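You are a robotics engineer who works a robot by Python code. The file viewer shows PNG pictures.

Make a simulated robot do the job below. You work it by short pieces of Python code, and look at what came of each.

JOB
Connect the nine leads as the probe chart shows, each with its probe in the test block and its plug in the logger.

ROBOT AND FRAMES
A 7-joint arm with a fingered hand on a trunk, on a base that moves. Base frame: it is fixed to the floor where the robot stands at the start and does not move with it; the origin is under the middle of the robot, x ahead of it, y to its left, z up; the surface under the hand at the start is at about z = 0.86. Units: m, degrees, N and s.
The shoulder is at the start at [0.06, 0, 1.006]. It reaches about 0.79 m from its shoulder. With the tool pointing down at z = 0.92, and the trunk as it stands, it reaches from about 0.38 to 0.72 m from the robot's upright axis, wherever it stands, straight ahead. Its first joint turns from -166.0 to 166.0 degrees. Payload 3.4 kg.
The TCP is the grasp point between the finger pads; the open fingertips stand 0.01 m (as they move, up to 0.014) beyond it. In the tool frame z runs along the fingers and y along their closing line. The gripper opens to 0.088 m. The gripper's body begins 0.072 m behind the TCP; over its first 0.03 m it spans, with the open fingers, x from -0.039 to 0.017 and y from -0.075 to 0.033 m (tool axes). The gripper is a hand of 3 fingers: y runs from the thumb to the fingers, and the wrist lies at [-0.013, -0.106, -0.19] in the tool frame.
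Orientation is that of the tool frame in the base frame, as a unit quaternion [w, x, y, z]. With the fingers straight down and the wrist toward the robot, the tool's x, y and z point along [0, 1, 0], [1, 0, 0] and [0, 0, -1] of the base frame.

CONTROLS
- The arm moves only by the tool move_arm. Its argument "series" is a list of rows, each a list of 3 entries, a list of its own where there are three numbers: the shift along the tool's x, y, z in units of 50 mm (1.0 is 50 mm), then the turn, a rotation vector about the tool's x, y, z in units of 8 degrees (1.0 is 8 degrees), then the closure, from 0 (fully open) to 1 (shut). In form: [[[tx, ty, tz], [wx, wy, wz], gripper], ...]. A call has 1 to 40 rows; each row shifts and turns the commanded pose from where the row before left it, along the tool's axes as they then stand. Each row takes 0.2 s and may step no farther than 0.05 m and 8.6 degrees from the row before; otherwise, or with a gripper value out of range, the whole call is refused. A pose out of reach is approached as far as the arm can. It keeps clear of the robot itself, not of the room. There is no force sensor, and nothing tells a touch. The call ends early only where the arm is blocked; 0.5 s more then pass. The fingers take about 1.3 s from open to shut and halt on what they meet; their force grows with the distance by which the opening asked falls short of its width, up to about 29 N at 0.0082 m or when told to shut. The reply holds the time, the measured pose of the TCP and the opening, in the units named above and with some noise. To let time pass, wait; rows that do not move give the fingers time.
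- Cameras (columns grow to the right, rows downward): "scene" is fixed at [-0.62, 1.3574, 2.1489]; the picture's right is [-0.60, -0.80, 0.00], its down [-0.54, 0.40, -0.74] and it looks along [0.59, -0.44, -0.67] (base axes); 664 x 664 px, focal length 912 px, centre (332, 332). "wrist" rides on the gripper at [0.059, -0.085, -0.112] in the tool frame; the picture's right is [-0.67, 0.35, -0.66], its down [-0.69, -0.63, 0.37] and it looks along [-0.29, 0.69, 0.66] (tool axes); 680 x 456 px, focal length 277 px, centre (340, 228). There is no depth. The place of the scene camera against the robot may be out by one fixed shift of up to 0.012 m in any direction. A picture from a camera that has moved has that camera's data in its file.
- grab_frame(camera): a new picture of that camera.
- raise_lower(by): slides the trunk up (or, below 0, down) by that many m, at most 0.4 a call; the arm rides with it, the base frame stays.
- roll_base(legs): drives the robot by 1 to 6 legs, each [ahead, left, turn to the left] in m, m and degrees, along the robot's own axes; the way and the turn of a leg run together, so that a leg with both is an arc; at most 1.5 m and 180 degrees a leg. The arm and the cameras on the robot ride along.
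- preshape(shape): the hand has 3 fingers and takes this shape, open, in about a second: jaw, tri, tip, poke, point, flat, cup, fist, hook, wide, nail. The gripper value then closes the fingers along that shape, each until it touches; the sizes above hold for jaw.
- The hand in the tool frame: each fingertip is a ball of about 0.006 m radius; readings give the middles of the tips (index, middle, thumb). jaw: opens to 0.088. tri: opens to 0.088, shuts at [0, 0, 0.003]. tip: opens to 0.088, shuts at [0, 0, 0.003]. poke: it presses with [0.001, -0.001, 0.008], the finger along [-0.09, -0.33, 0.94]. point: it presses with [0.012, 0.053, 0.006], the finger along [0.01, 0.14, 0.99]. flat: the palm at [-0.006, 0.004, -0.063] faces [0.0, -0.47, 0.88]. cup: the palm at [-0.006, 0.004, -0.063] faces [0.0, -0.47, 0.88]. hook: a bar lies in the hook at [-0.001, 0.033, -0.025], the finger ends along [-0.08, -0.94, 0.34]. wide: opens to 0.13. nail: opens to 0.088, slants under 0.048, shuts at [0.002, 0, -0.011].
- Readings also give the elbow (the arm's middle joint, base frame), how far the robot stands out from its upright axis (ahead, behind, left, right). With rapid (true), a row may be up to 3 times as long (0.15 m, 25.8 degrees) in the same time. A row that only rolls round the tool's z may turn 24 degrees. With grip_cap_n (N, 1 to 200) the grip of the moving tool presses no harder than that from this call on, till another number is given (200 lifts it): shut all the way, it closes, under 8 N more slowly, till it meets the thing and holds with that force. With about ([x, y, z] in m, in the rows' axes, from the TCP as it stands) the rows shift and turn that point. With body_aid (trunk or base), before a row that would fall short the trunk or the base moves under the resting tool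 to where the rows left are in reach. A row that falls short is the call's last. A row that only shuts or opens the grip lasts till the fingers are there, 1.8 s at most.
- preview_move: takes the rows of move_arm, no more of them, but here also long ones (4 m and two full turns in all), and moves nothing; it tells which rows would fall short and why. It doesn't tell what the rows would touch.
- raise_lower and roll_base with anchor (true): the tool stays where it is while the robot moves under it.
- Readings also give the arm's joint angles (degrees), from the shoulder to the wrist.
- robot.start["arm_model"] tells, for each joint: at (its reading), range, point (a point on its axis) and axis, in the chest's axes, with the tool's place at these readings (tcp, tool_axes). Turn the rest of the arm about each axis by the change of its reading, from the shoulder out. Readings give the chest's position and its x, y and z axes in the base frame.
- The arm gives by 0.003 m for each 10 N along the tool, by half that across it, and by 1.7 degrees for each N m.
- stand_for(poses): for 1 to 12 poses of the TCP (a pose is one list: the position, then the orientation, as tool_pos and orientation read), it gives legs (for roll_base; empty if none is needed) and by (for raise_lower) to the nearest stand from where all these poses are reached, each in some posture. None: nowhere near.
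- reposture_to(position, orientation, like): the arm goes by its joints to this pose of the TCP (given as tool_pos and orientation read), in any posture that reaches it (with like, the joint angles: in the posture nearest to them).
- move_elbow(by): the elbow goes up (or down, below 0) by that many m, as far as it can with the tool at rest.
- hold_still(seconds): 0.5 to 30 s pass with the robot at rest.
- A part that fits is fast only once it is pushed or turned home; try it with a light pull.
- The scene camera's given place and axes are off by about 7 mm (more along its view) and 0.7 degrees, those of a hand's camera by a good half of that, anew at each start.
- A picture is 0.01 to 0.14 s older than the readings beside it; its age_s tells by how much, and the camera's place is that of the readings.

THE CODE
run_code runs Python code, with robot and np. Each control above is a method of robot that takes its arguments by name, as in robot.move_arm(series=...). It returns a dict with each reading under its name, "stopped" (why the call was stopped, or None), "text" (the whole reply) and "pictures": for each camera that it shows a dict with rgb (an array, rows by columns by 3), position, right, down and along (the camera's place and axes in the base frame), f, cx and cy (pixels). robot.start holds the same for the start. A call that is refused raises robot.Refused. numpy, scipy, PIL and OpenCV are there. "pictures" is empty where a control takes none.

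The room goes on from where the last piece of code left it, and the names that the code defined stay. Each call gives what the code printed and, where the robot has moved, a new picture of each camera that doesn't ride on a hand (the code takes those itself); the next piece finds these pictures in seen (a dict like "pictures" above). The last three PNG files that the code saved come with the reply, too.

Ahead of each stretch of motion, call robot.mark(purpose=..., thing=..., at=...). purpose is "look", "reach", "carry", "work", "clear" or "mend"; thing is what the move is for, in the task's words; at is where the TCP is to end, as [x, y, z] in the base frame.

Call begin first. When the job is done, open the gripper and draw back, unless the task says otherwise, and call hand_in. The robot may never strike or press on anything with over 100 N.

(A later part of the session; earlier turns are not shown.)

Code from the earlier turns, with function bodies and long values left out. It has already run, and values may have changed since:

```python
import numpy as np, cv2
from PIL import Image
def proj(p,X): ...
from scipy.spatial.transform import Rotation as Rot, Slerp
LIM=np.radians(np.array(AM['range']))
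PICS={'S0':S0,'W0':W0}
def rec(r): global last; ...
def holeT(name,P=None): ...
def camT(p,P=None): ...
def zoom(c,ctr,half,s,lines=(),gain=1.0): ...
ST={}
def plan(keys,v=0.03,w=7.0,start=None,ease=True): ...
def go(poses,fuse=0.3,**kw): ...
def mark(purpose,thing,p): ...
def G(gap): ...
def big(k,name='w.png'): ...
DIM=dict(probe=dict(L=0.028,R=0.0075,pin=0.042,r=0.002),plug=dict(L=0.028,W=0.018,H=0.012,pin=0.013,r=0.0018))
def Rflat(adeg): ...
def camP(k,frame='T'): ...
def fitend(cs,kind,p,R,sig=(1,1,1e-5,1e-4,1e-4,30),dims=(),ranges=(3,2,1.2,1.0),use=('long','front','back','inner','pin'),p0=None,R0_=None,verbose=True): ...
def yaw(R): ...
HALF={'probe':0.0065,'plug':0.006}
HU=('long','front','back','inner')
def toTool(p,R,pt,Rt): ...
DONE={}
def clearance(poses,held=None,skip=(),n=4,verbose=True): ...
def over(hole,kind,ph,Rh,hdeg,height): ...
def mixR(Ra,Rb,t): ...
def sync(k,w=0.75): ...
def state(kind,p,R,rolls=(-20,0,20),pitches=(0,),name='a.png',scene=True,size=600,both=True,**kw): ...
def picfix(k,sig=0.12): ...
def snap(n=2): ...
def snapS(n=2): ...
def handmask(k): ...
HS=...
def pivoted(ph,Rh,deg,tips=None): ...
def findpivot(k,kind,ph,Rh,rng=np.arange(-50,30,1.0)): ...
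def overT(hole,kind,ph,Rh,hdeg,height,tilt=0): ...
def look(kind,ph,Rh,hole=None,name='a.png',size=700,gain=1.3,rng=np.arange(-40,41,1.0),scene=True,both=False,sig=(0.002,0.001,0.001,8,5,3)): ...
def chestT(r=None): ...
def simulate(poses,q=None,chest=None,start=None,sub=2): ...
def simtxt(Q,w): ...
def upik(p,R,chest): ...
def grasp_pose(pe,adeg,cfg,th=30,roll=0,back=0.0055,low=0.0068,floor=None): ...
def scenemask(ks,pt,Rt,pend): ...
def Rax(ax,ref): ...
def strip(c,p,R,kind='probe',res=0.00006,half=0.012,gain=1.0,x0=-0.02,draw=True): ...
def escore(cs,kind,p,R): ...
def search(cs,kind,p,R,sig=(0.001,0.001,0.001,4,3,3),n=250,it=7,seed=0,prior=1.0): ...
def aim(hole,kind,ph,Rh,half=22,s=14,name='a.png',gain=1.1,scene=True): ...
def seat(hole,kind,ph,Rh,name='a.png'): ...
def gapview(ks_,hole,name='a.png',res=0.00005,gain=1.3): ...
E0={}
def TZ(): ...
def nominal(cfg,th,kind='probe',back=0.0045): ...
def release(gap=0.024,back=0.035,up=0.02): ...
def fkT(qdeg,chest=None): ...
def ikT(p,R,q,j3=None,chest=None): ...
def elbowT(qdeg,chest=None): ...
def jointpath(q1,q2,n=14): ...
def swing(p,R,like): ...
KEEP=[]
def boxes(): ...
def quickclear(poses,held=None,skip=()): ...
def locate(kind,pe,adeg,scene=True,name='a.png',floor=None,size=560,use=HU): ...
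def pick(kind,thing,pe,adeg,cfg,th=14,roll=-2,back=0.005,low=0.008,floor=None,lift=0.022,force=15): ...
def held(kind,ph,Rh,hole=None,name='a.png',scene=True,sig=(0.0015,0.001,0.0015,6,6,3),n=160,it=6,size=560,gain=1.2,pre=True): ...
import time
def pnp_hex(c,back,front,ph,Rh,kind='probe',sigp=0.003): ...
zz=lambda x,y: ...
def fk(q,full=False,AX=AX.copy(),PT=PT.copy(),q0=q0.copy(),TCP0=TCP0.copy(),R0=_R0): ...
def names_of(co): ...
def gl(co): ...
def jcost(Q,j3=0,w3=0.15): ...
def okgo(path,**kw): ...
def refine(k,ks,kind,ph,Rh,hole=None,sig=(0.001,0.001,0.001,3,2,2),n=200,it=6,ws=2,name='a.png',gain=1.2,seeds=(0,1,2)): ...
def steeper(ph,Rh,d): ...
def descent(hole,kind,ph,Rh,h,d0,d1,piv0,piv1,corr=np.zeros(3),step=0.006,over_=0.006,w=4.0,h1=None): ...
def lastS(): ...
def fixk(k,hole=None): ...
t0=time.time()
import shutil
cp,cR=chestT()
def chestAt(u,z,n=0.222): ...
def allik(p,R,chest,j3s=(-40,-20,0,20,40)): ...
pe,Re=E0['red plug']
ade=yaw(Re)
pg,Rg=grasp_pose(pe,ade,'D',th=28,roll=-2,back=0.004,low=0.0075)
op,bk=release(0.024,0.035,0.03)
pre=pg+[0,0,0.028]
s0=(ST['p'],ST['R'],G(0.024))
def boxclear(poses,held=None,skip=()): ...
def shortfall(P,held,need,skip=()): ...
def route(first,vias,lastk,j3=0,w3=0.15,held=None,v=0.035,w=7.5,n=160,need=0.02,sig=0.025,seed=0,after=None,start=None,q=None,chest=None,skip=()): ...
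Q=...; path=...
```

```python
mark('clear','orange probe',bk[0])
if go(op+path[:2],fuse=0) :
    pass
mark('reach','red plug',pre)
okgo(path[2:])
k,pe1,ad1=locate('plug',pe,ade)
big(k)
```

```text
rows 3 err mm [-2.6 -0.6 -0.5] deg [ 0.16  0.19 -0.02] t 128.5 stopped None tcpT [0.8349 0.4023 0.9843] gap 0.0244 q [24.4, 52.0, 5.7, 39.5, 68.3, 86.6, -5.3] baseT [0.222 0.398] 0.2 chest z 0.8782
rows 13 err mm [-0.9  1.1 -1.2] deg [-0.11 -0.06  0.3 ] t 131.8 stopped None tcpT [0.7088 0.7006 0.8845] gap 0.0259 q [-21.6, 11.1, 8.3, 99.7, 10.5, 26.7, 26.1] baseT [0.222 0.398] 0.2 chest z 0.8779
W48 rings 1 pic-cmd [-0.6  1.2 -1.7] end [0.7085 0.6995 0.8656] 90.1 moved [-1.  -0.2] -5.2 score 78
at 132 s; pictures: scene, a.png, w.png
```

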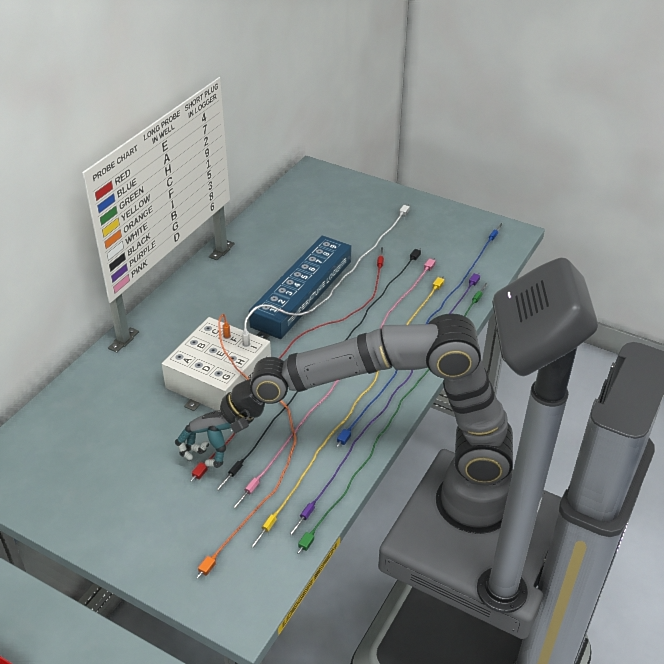

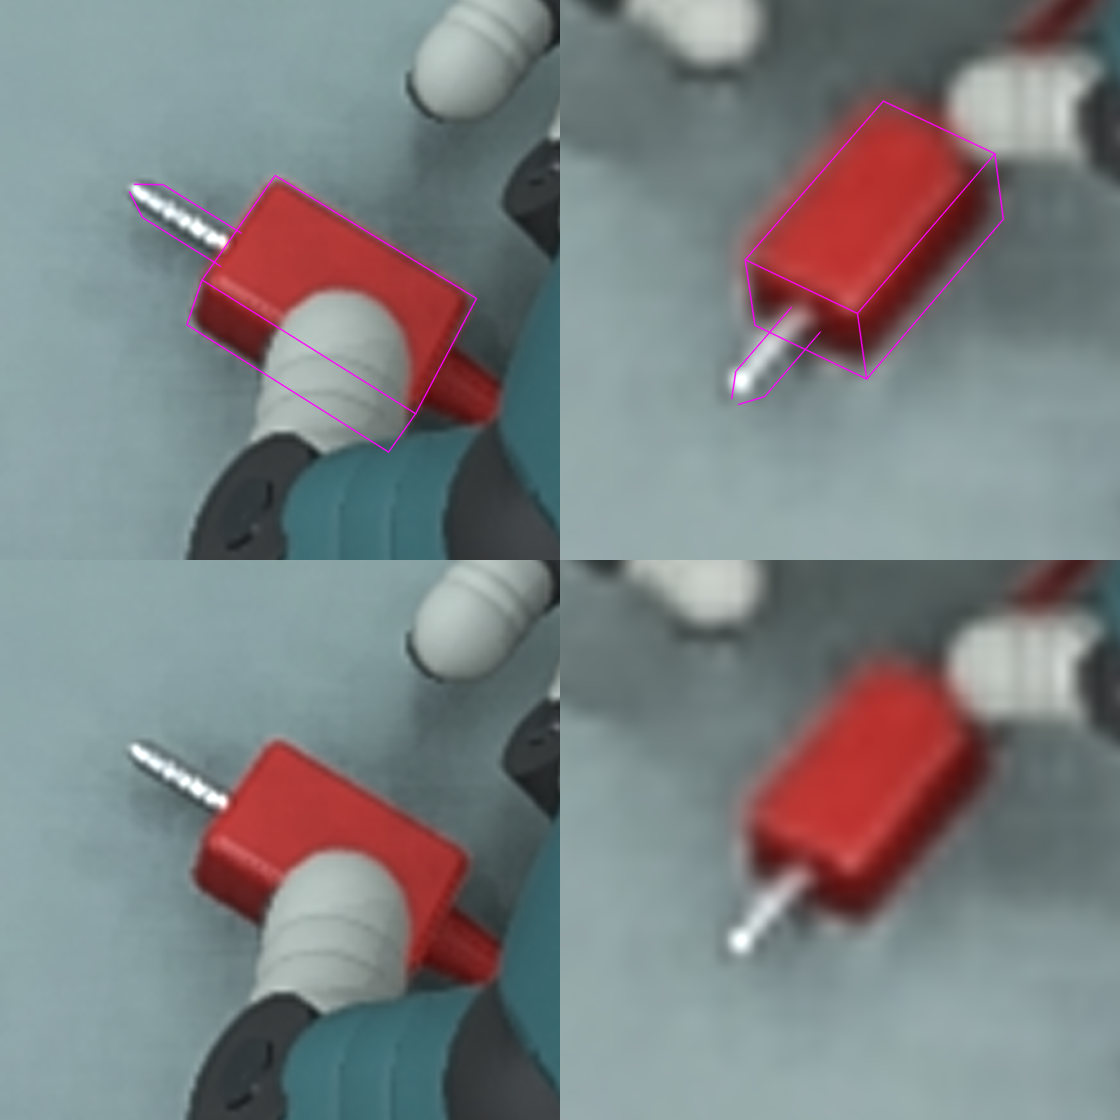

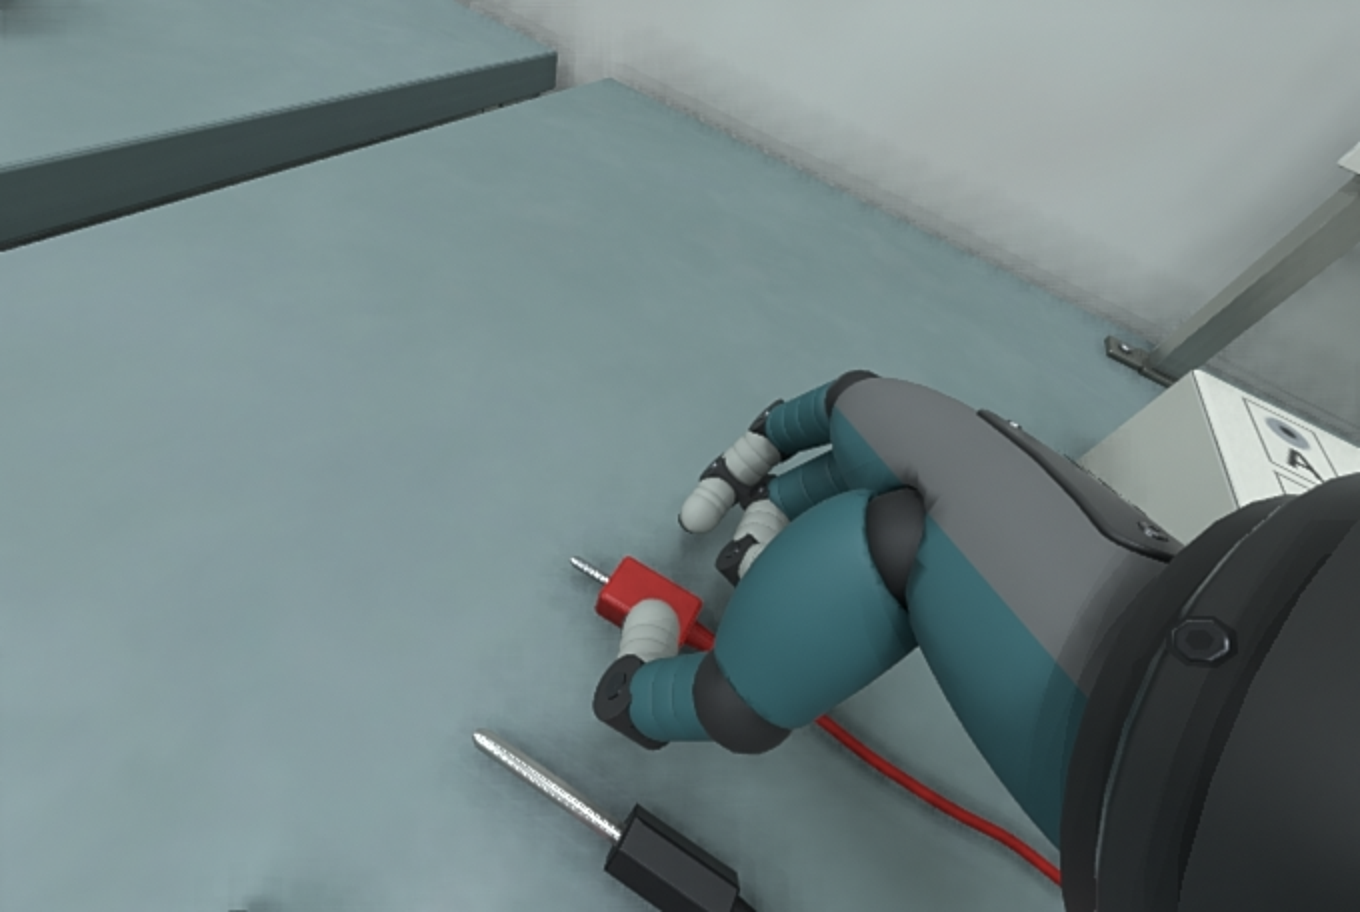

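```python
PICS[k]['dT']=np.array([0.0006,-0.0003,0.0007])
cw=camP(k); cs=camP(lastS())
pp,RR=fitend([cw],'plug',np.r_[pe1[:2],TZ()+0.006],Rflat(90),use=HU,ranges=(2,1.2,1),sig=(0.004,0.004,1e-5,1e-4,1e-4,4))
Image.fromarray(np.vstack([strip(cw,pp,RR,'plug',res=0.00004,half=0.012,gain=1.1,draw=d,x0=-0.024) for d in (True,False)])).save('a.png')
print(pp,yaw(RR))
```

```text
fit n 63 med 0.15 shift [ 0.27 -0.76 -0.  ] turn [ 0.    0.   -0.01] {}
[0.70951762 0.69933306 0.86555223] 89.99111555980097
at 132 s; pictures: a.png
```

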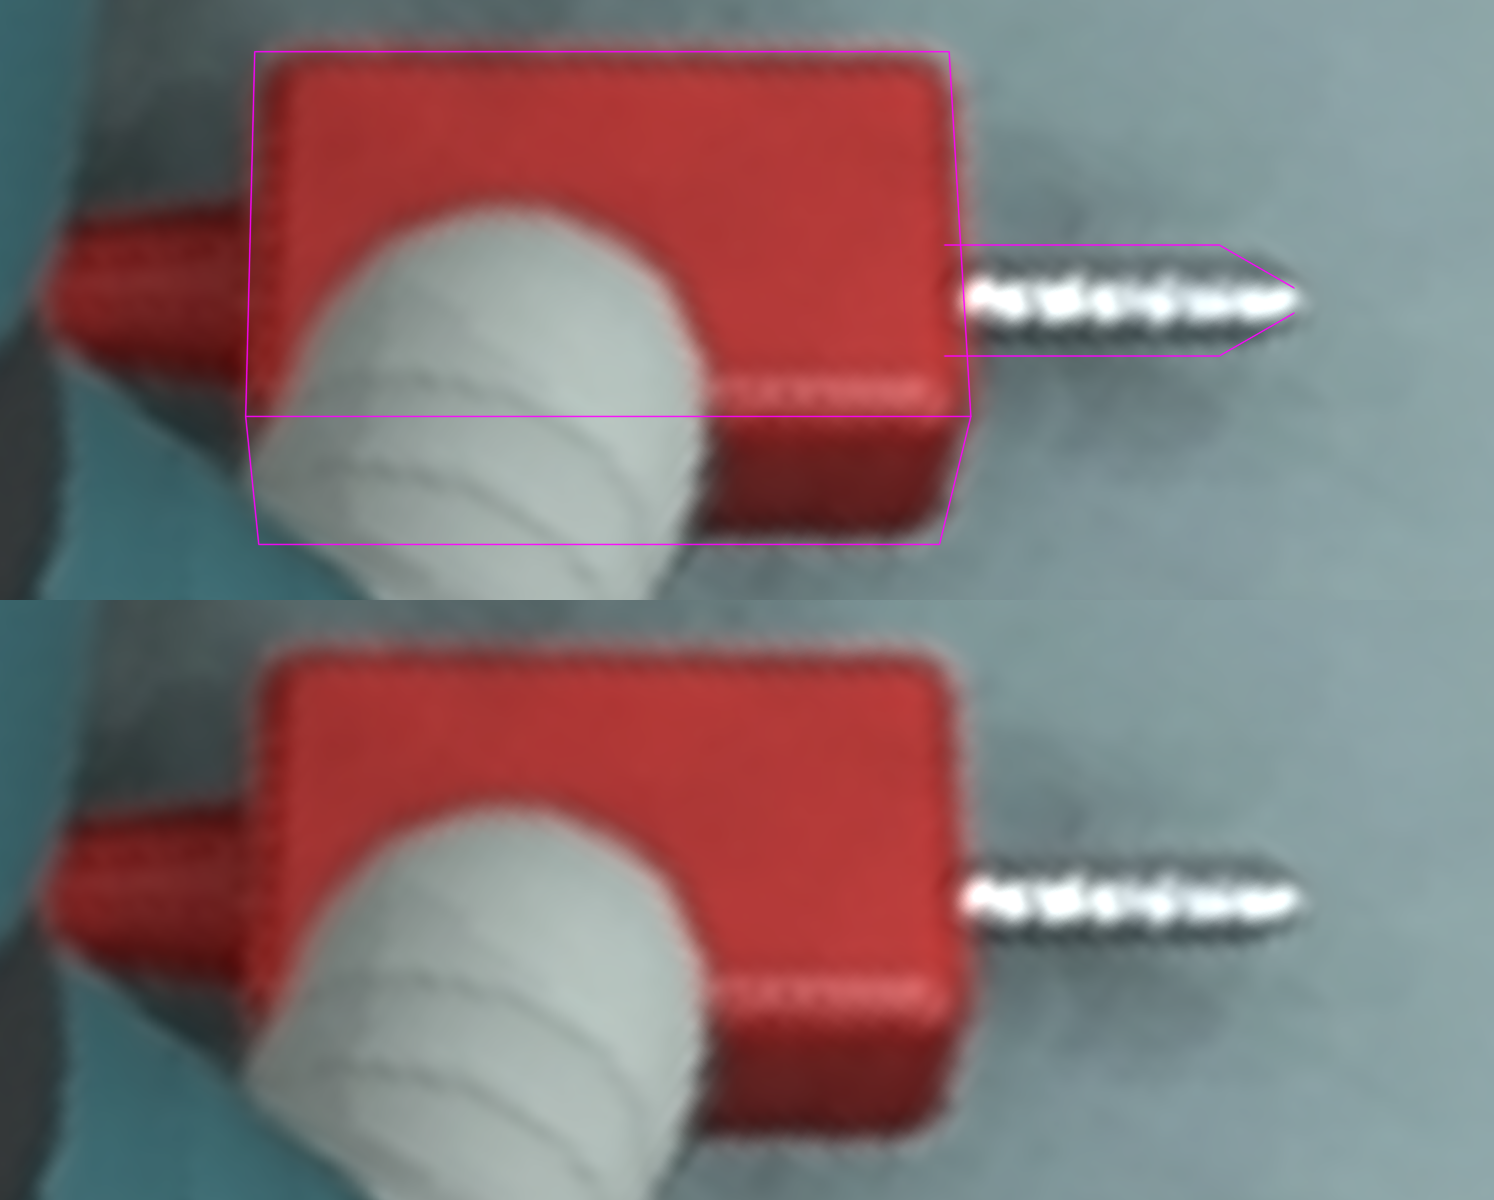

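```python
DIM['plug'].update(r=0.00175,H=0.0116,W=0.0158,pin=0.0142)
mark('reach','red plug',pg)
res=pick('plug','red plug',pe1,90.1,'D',th=28,roll=-2,back=0.004,low=0.0075,force=20,lift=0.025)
if res:
    pg,Rg=res
    ph,Rh=toTool(pe1,Rflat(90.1),pg,Rg); print((ph*1e3).round(1),Rh[:,0].round(3))
    k,ks,ph1,Rh1=held('plug',ph,Rh,sig=(0.0015,0.0015,0.0015,6,5,4))
    big(k)
```

```text
rows 5 err mm [-0.6 -0.2  1.5] deg [-0.05  0.04  0.03] t 134.1 stopped None tcpT [0.7085 0.6993 0.8586] gap 0.0139 q [-26.7, 11.6, 4.6, 103.8, 1.9, 21.3, 39.3] baseT [0.222 0.398] 0.2 chest z 0.8779
shut: [[0.0024, 0.0111, -0.0109], [-0.0081, -0.003, -0.0434], [0.0017, -0.0162, -0.0122]]
rows 5 err mm [-1.7 -0.8  2.2] deg [-0.03  0.07  0.04] t 135.9 stopped None tcpT [0.7071 0.6985 0.884 ] gap 0.0106 q [-26.5, 9.6, 4.6, 101.4, 2.0, 25.6, 39.3] baseT [0.222 0.398] 0.2 chest z 0.8779
lifted: [[0.003, 0.0103, -0.0091], [-0.0073, -0.0014, -0.0488], [0.0022, -0.014, -0.0126]]
[ 3.8 -0.4 -7.8] [ 0.883 -0.     0.469]
  in hand [ 3.6 -1.3 -6.7] [ 0.886 -0.057  0.46 ] tip [28.4 -2.9  6.2] score 185
  in hand [ 3.6 -1.3 -6.7] [ 0.886 -0.057  0.46 ] tip [28.4 -2.9  6.2] score 184
W49 S39 rings 2 pic-cmd [-0.7 -0.4  1.8] axis [-0.058  0.998  0.013]
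at 136 s; pictures: scene, a.png, w.png
```

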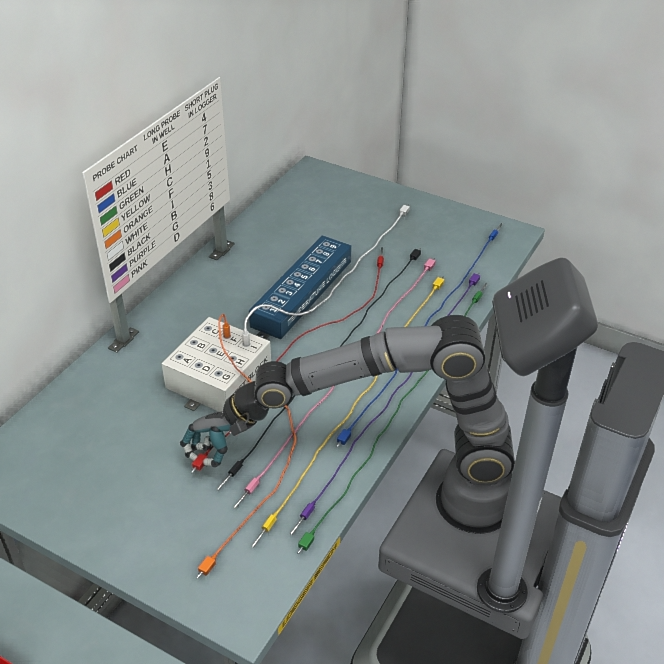

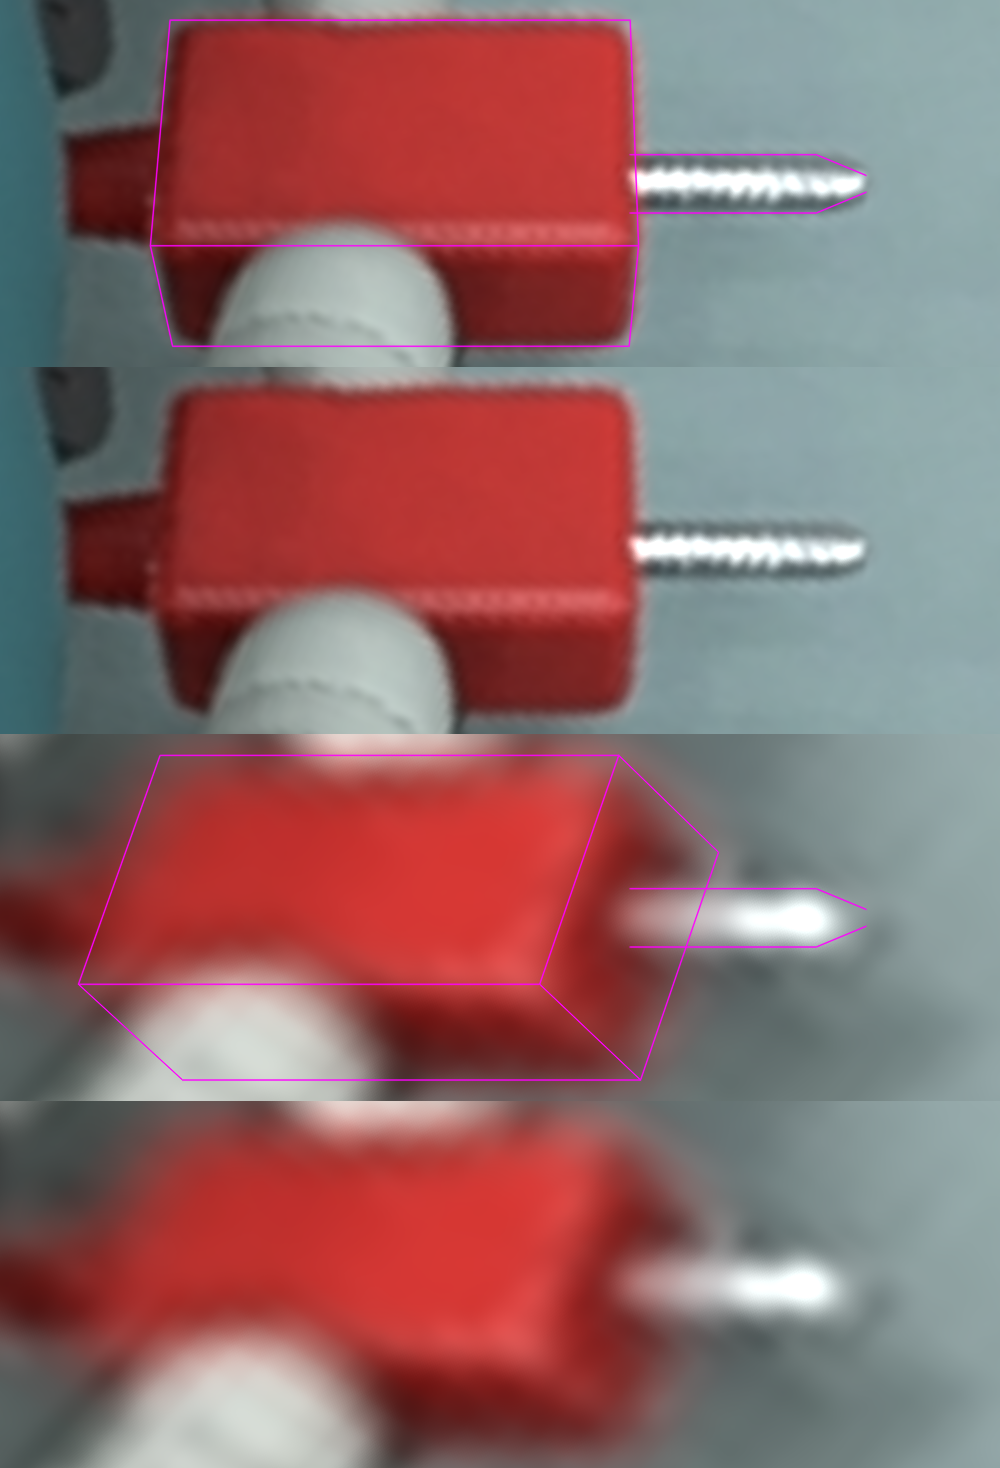

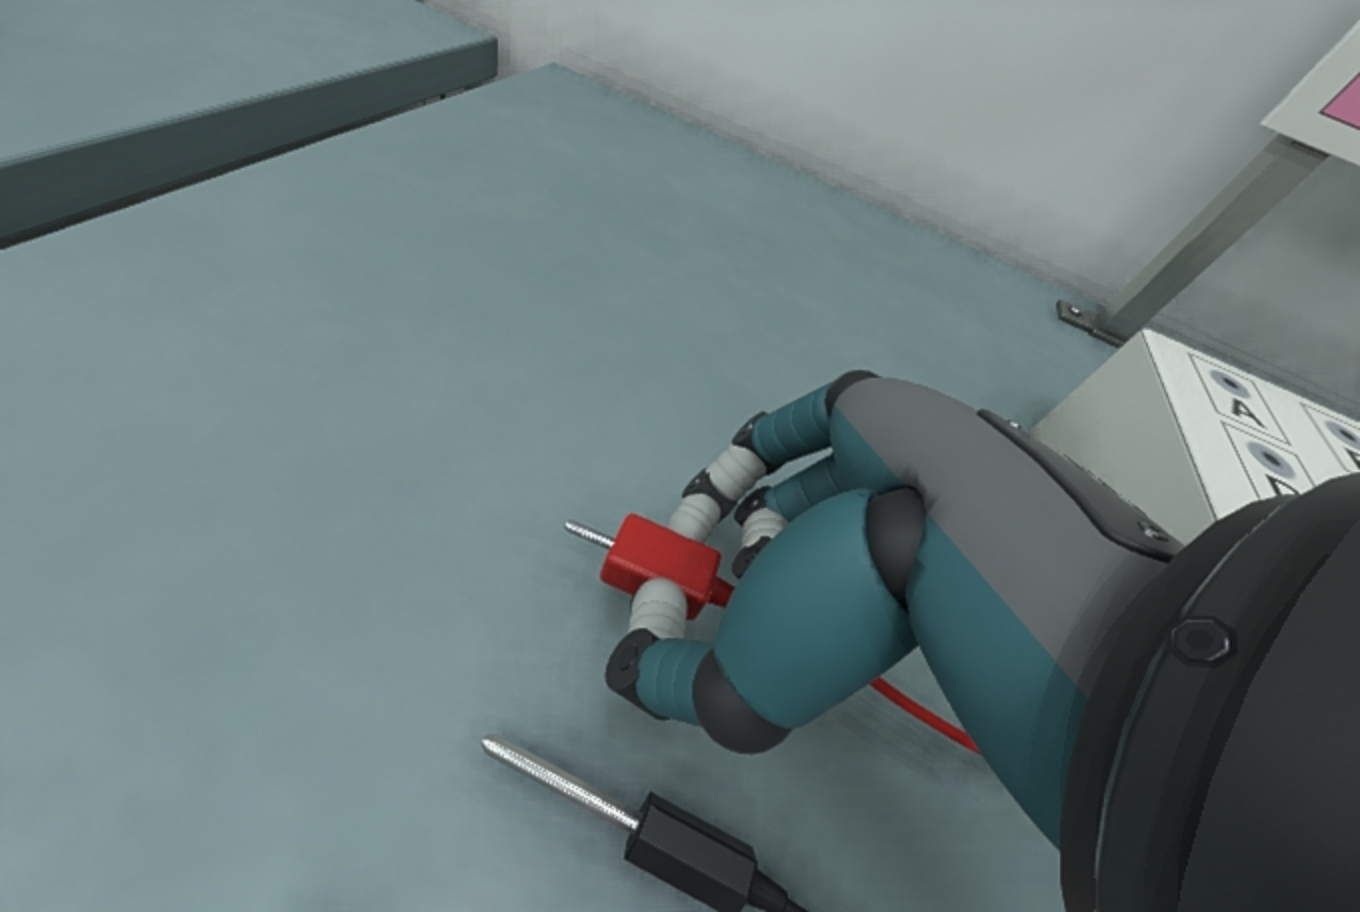

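```python
ph,Rh=ph1,Rh1
for h in (-45,-60,-75):
    p,R=over('4','plug',ph,Rh,h,-0.0142)
    print(h,upik(p,R,chestT())[0].round(0)); clearance([(p,R,1)],n=5)
h4=-62
pH,RH=over('4','plug',ph,Rh,h4,0.010)
p0_=ST['p']
KEEP[:]=[('white arc',np.array([0.745,0.32,0]),np.array([0.795,0.425,1.0])),('orange arc',np.array([0.70,0.428,0]),np.array([0.835,0.50,1.02])),('orange foot',np.array([0.63,0.44,0]),np.array([0.70,0.52,0.93]))]
path,Q=route([],[(p0_+[-0.035,-0.03,0.07],0.1),(np.array([0.62,0.45,1.0]),0.45),(np.array([0.71,0.23,1.02]),0.85)],[(pH+[-0.012,-0.003,0.04],RH,None),(pH,RH,None)],held=('plug',ph,Rh),v=0.035,w=7,n=260,need=0.025,after=[(pH-[0,0,0.03],RH,1)])
clearance(path,held=('plug',ph,Rh),n=6)
for (p,R,g),q in zip(path,Q): print(p.round(3),R[:,2].round(2),q.round(0))
```

```text
-45 [ 25.  14.   0. 102. 107.  19. 175.]
clear: logger 8mm tip_@0, white arc 36mm palm@0, table 37mm camera@0, block 140mm palm@0, orange arc 148mm wrist@0
-60 [  18.   13.    0.  103. -158.    7.   89.]
clear: logger 8mm tip_@0, white arc 10mm flange@0, table 37mm camera@0, orange arc 99mm wrist@0, block 119mm wrist@0
-75 [ 11.  17.   0.  98. -99.  24.  39.]
clear: white arc -16mm flange@0, logger 8mm tip_@0, table 37mm camera@0, orange arc 52mm wrist@0, block 79mm wrist@0
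route 21 rows cost 47.8 short 0.0 vias [[0.682, 0.652, 0.91, 0.136], [0.621, 0.465, 0.99, 0.42], [0.754, 0.272, 1.044, 0.712]]
end [ -0.  15. -19. 103.  18.  -8. -82.] j1 -40..-0 j4 95..115 j5 -28..22 j6 -8..54 j7 -85..48 step 14 miss 0 elbow [0.38 0.39 1.12]
clear: logger 10mm pin@20, table 25mm body@0, white arc 26mm flange@20, orange arc 29mm ipip@10, orange foot 35mm body@6, block 70mm mmcp@2
[0.701 0.688 0.89 ] [-0.01  0.43 -0.9 ] [-29.   7.   3. 103.  -4.  26.  43.]
[0.686 0.661 0.905] [ 0.04  0.34 -0.94] [-30.   1.   2. 107. -13.  30.  48.]
[0.673 0.632 0.92 ] [ 0.07  0.26 -0.96] [-30.  -5.   2. 110. -17.  34.  47.]
[0.66  0.603 0.934] [ 0.08  0.18 -0.98] [-30. -10.   1. 112. -19.  38.  43.]
[0.648 0.574 0.947] [ 0.08  0.1  -0.99] [-29. -14.  -0. 113. -20.  42.  38.]
[0.637 0.544 0.96 ] [ 0.08  0.02 -1.  ] [-29. -19.  -2. 114. -20.  47.  32.]
[0.628 0.513 0.972] [ 0.08 -0.06 -0.99] [-29. -22.  -4. 114. -22.  50.  26.]
[0.622 0.481 0.984] [ 0.1  -0.14 -0.99] [-28. -25.  -6. 115. -23.  53.  20.]
[0.623 0.449 0.996] [ 0.12 -0.21 -0.97] [-28. -27.  -8. 114. -26.  54.  13.]
[0.634 0.418 1.007] [ 0.16 -0.28 -0.95] [-28. -27. -12. 113. -28.  53.   6.]
[0.652 0.39  1.017] [ 0.2  -0.34 -0.92] [-28. -26. -17. 110. -28.  50.  -1.]
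[0.673 0.364 1.026] [ 0.24 -0.39 -0.89] [-29. -23. -22. 107. -28.  47.  -9.]
[0.695 0.339 1.034] [ 0.28 -0.43 -0.86] [-31. -20. -27. 104. -27.  43. -17.]
[0.719 0.314 1.04 ] [ 0.32 -0.48 -0.82] [-33. -16. -34. 100. -24.  39. -25.]
[0.741 0.289 1.044] [ 0.36 -0.53 -0.77] [-36. -12. -41.  97. -18.  35. -35.]
[0.762 0.261 1.043] [ 0.39 -0.59 -0.71] [-39.  -7. -49.  95. -11.  30. -46.]
[0.78  0.233 1.033] [ 0.41 -0.67 -0.62] [-40.  -2. -55.  95.  -5.  22. -56.]
[0.796 0.208 1.016] [ 0.42 -0.74 -0.53] [-36.   5. -56.  97.   6.  13. -68.]
[0.813 0.192 0.992] [ 0.42 -0.78 -0.46] [-24.  10. -46.  98.  18.   5. -81.]
[0.825 0.193 0.959] [ 0.42 -0.78 -0.46] [-11.  13. -32.  99.  22.  -0. -85.]
[0.828 0.194 0.948] [ 0.42 -0.78 -0.46] [ -9.  14. -29. 100.  22.  -2. -85.]
at 136 s; pictures: none, as the robot has not moved
```

```python
def jcost(Q,j3=0,w3=0.15):
    m=np.minimum(Q-np.degrees(LIM[:,0]),np.degrees(LIM[:,1])-Q).min(0); dQ=np.diff(Q,axis=0)
    wig=(np.abs(dQ).sum(0)-np.abs(Q[-1]-Q[0]))*[1,0.3,1,0.3,0.7,0.3,0.7]
    return np.clip([10,10,10,4,14,10,8]-m,0,None).sum()*0.6+w3*max(0,abs(Q[-1,2]-j3)-8)+0.5*max(0,np.abs(dQ).max()-13)+0.3*max(0,np.abs(Q[:,1]).max()-58)+0.5*np.clip(28-Q[:,3],0,None).max()+0.1*np.clip(28-Q[:,3],0,None).sum()+0.04*wig.sum()+0.4*np.clip(10-abs(Q[-1,5]),0,None)
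best=[]
for h4,sd in [(-55,0),(-68,0),(-68,1)]:
    pH,RH=over('4','plug',ph,Rh,h4,0.010)
    path,Q=route([],[(p0_+[-0.035,-0.04,0.06],0.1),(np.array([0.65,0.45,1.02]),0.5),(np.array([0.75,0.25,1.03]),0.9)],[(pH+[-0.012,0.0,0.035],RH,None),(pH,RH,None)],held=('plug',ph,Rh),v=0.035,w=7,n=300,need=0.022,after=[(pH-[0,0,0.03],RH,1)],seed=sd)
    best.append((h4,path,Q))
    for (p,R,g),q in list(zip(path,Q))[::3]: print(p.round(3),R[:,2].round(2),q.round(0),elbowT(q).round(2))
```

```text
route 24 rows cost 61.5 short 0.0 vias [[0.67, 0.665, 0.898, 0.037], [0.615, 0.414, 1.008, 0.303], [0.751, 0.236, 1.011, 0.82]]
end [-133.  -16. -149.  104.    8.   -8.  -86.] j1 -134..-19 j4 100..112 j5 1..56 j6 -8..69 j7 -118..41 step 28 miss 1 elbow [0.36 0.34 1.12]
[0.696 0.691 0.886] [-0.04  0.46 -0.89] [-27.   7.   4. 104.   1.  26.  41.] [0.34 0.43 1.13]
[0.648 0.611 0.926] [-0.09  0.39 -0.92] [-24.  -9.  -0. 112.   8.  39.  26.] [0.28 0.4  1.14]
[0.626 0.521 0.974] [-0.15  0.26 -0.95] [-21. -16. -10. 108.  10.  57.   7.] [0.25 0.38 1.14]
[0.615 0.423 1.007] [-0.15  0.11 -0.98] [-19. -18. -20. 100.   8.  69. -14.] [0.24 0.37 1.14]
[0.647 0.337 1.01 ] [ 0.06 -0.1  -0.99] [-19. -18. -30. 100.   7.  59. -37.] [0.24 0.37 1.14]
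[0.699 0.281 1.011] [ 0.35 -0.29 -0.89] [-24. -16. -40. 103.  13.  41. -61.] [0.25 0.36 1.14]
[0.764 0.226 1.01 ] [ 0.56 -0.45 -0.69] [ -50.   -8.  -73.  101.   42.   25. -104.] [0.29 0.36 1.14]
[0.809 0.196 0.989] [ 0.51 -0.72 -0.47] [-117.   -8. -135.  100.   15.    5.  -90.] [0.33 0.36 1.13]
route 21 rows cost 43.2 short 0.6 vias [[0.673, 0.623, 0.927, 0.049], [0.628, 0.445, 0.985, 0.307], [0.749, 0.244, 1.004, 0.802]]
end [  20.   15.    7.  102. -115.   17.   49.] j1 -25..22 j4 98..119 j5 -115..12 j6 15..47 j7 10..49 step 18 miss 0 elbow [0.38 0.37 1.12]
[0.702 0.687 0.89 ] [-0.03  0.47 -0.88] [-25.   7.   5. 103.   4.  26.  37.] [0.34 0.43 1.13]
[0.666 0.602 0.936] [-0.01  0.41 -0.91] [-20. -10.   1. 113.  12.  35.  20.] [0.27 0.4  1.14]
[0.636 0.509 0.97 ] [ 0.07  0.18 -0.98] [-13. -23.   1. 116.  -2.  44.  20.] [0.22 0.39 1.13]
[0.633 0.409 0.99 ] [ 0.17 -0.15 -0.97] [ -6. -29.   1. 119. -18.  45.  14.] [0.19 0.39 1.12]
[0.678 0.326 0.999] [ 0.27 -0.47 -0.84] [  4. -23.   3. 119. -37.  32.  13.] [0.21 0.41 1.13]
[0.744 0.249 1.004] [ 0.31 -0.71 -0.63] [ 19.  -9.  10. 112. -71.  21.  29.] [0.28 0.41 1.14]
[0.808 0.196 0.988] [ 0.33 -0.82 -0.47] [ 22.   7.   9.  99. -76.  15.  10.] [0.35 0.38 1.13]
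route 22 rows cost 43.2 short 0.7 vias [[0.705, 0.664, 0.916, -0.327], [0.678, 0.449, 1.051, 0.395], [0.784, 0.223, 1.02, 1.068]]
end [  12.   15.   -2.  102. -116.   15.   52.] j1 -22..15 j4 93..107 j5 -116..24 j6 13..57 j7 -4..52 step 20 miss 0 elbow [0.38 0.38 1.12]
[0.708 0.689 0.893] [-0.05  0.49 -0.87] [-22.   8.   7. 102.  11.  26.  29.] [0.35 0.43 1.13]
[0.698 0.612 0.96 ] [-0.06  0.45 -0.89] [-12.  -2.   6. 101.  21.  41.  10.] [0.31 0.41 1.14]
[0.685 0.532 1.022] [ 0.04  0.19 -0.98] [-9. -9.  5. 94.  4. 53. 11.] [0.28 0.4  1.14]
[0.678 0.445 1.051] [ 0.14 -0.15 -0.98] [ -5. -14.   4.  94. -11.  56.   5.] [0.25 0.4  1.14]
[0.698 0.365 1.048] [ 0.24 -0.46 -0.86] [ -1. -16.   3. 101. -26.  45.  -3.] [0.25 0.4  1.14]
[0.736 0.292 1.038] [ 0.32 -0.71 -0.63] [  6. -12.   3. 106. -47.  29.  -3.] [0.26 0.4  1.14]
[0.793 0.212 1.014] [ 0.35 -0.82 -0.45] [ 14.   2.   2. 101. -72.  16.   7.] [0.33 0.39 1.14]
[0.827 0.194 0.948] [ 0.33 -0.82 -0.46] [ 11.  13.  -3.  99. -97.  14.  32.] [0.37 0.38 1.12]
at 136 s; pictures: none, as the robot has not moved
```

```python
h4,path,Q=best[1]
pH,RH=path[-1][:2]
mark('carry','red plug',pH)
if okgo(path):
    print(last['fingertips'])
    k,ks,ph1,Rh1=held('plug',ph,Rh,'4')
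    big(k)
```

```text
rows 21 err mm [-0.6 -2.4  3.5] deg [-0.15  0.05 -0.26] t 140.5 stopped None tcpT [0.8257 0.1903 0.9521] gap 0.0096 q [16.5, 13.5, 2.7, 97.8, -95.1, 14.4, 29.6] baseT [0.222 0.398] 0.2 chest z 0.8784
[[0.0031, 0.01, -0.0097], [-0.0073, -0.0014, -0.0488], [0.0031, -0.0138, -0.012]]
  in hand [ 4.2 -1.5 -6.9] [ 0.919 -0.047  0.392] tip [29.9 -2.8  4. ] score 150
  in hand [ 3.9 -1.  -6.4] [ 0.92  -0.051  0.388] tip [29.7 -2.4  4.5] score 150
W50 S40 rings 0 pic-cmd [-0.  -0.7  1.4] axis [-0.023  0.073 -0.997] tip - hole [-0.4  0.6 12.1]
at 140 s; pictures: scene, a.png, w.png
```

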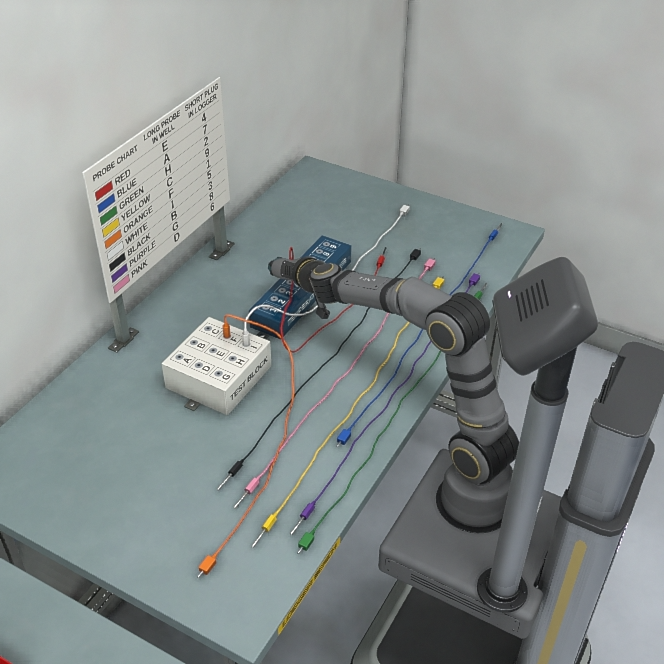

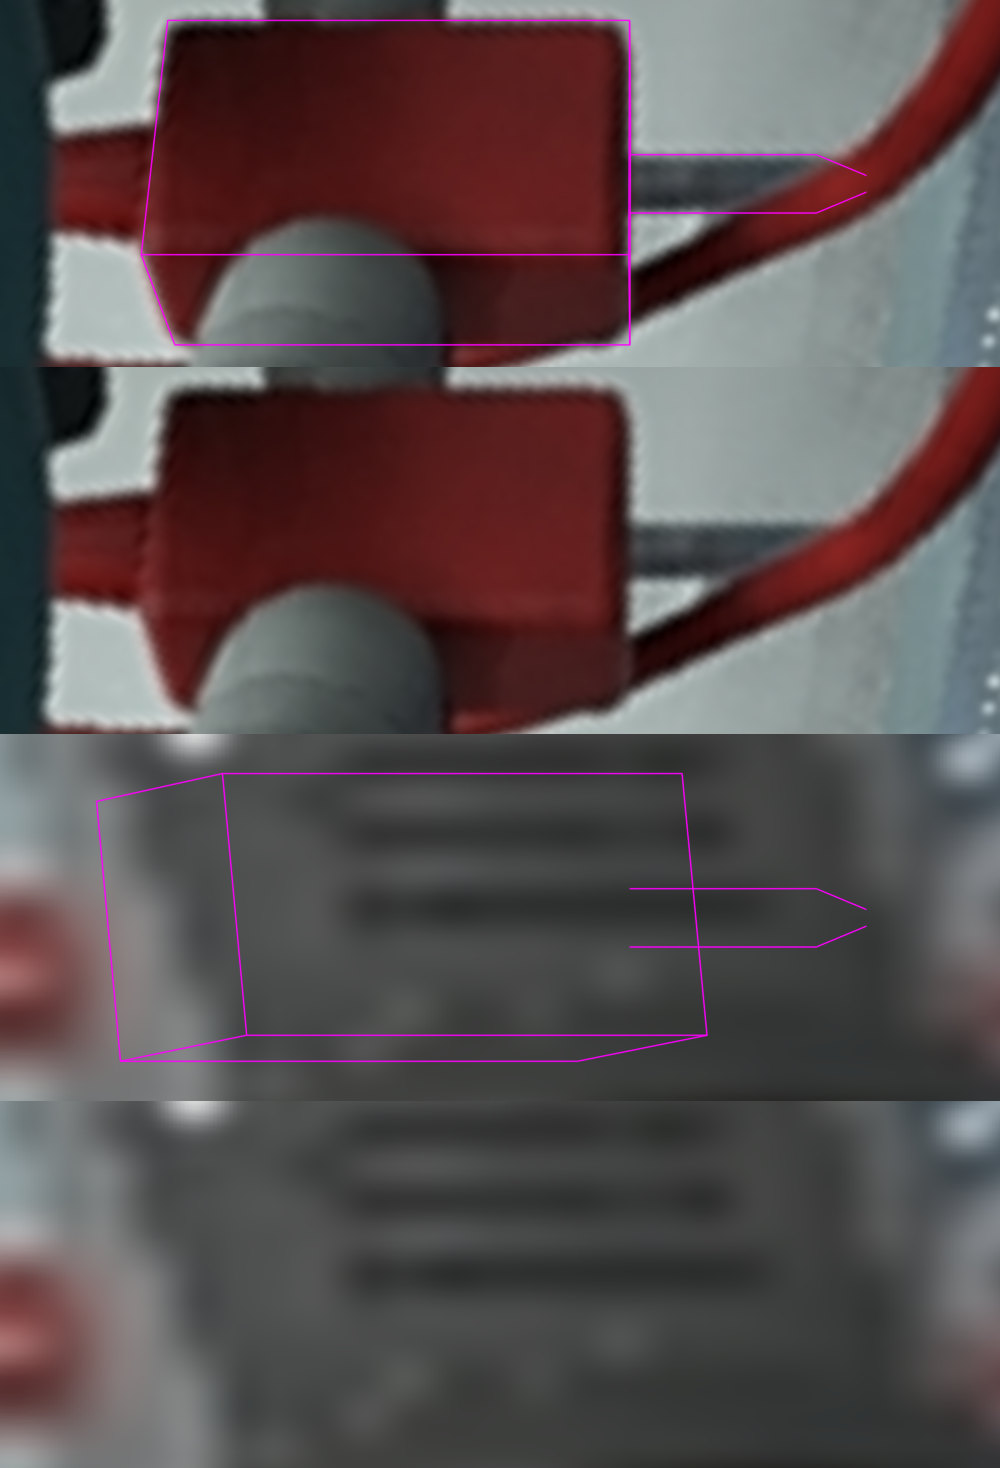

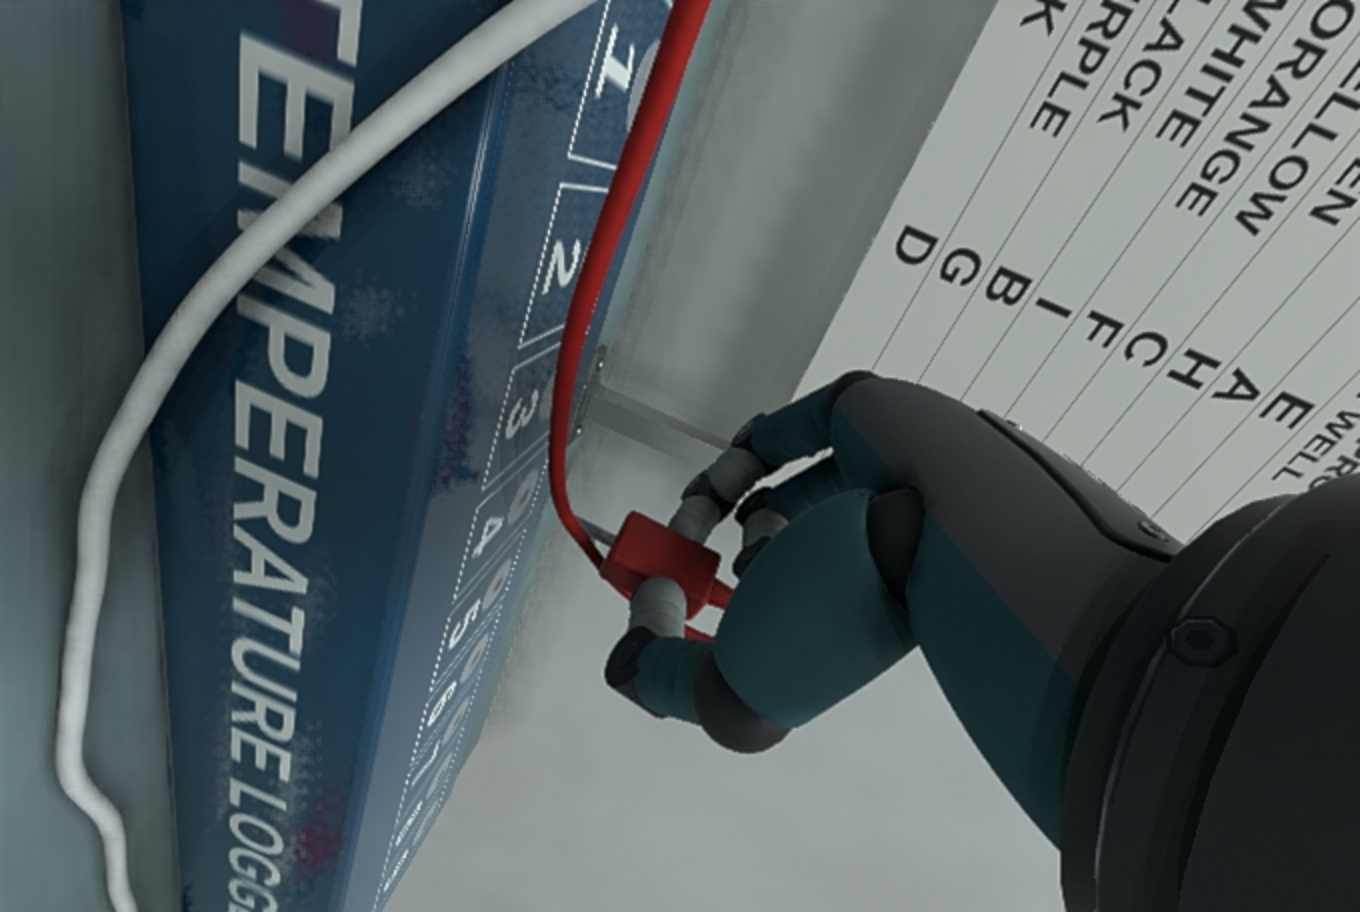

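```python
ks=snapS(10); cs=camT(PICS[ks])
Image.fromarray(zoom(cs,np.array([285,300.]),80,8,[(proj(cs,holeT(s_)),(0,255,255)) for s_ in '123456'],1.2)).save('s.png')
k=snap(8); cw=camT(PICS[k])
Image.fromarray(zoom(cw,np.array([310,260.]),90,7,[(proj(cw,holeT(s_)),(0,255,255)) for s_ in '123456'],1.8)).save('a.png')
print(cw['position'],cs['position'])
```

```text
[0.70329102 0.28923562 0.94451737] [-0.01055974  1.50657211  2.15710798]
at 140 s; pictures: s.png, a.png
```

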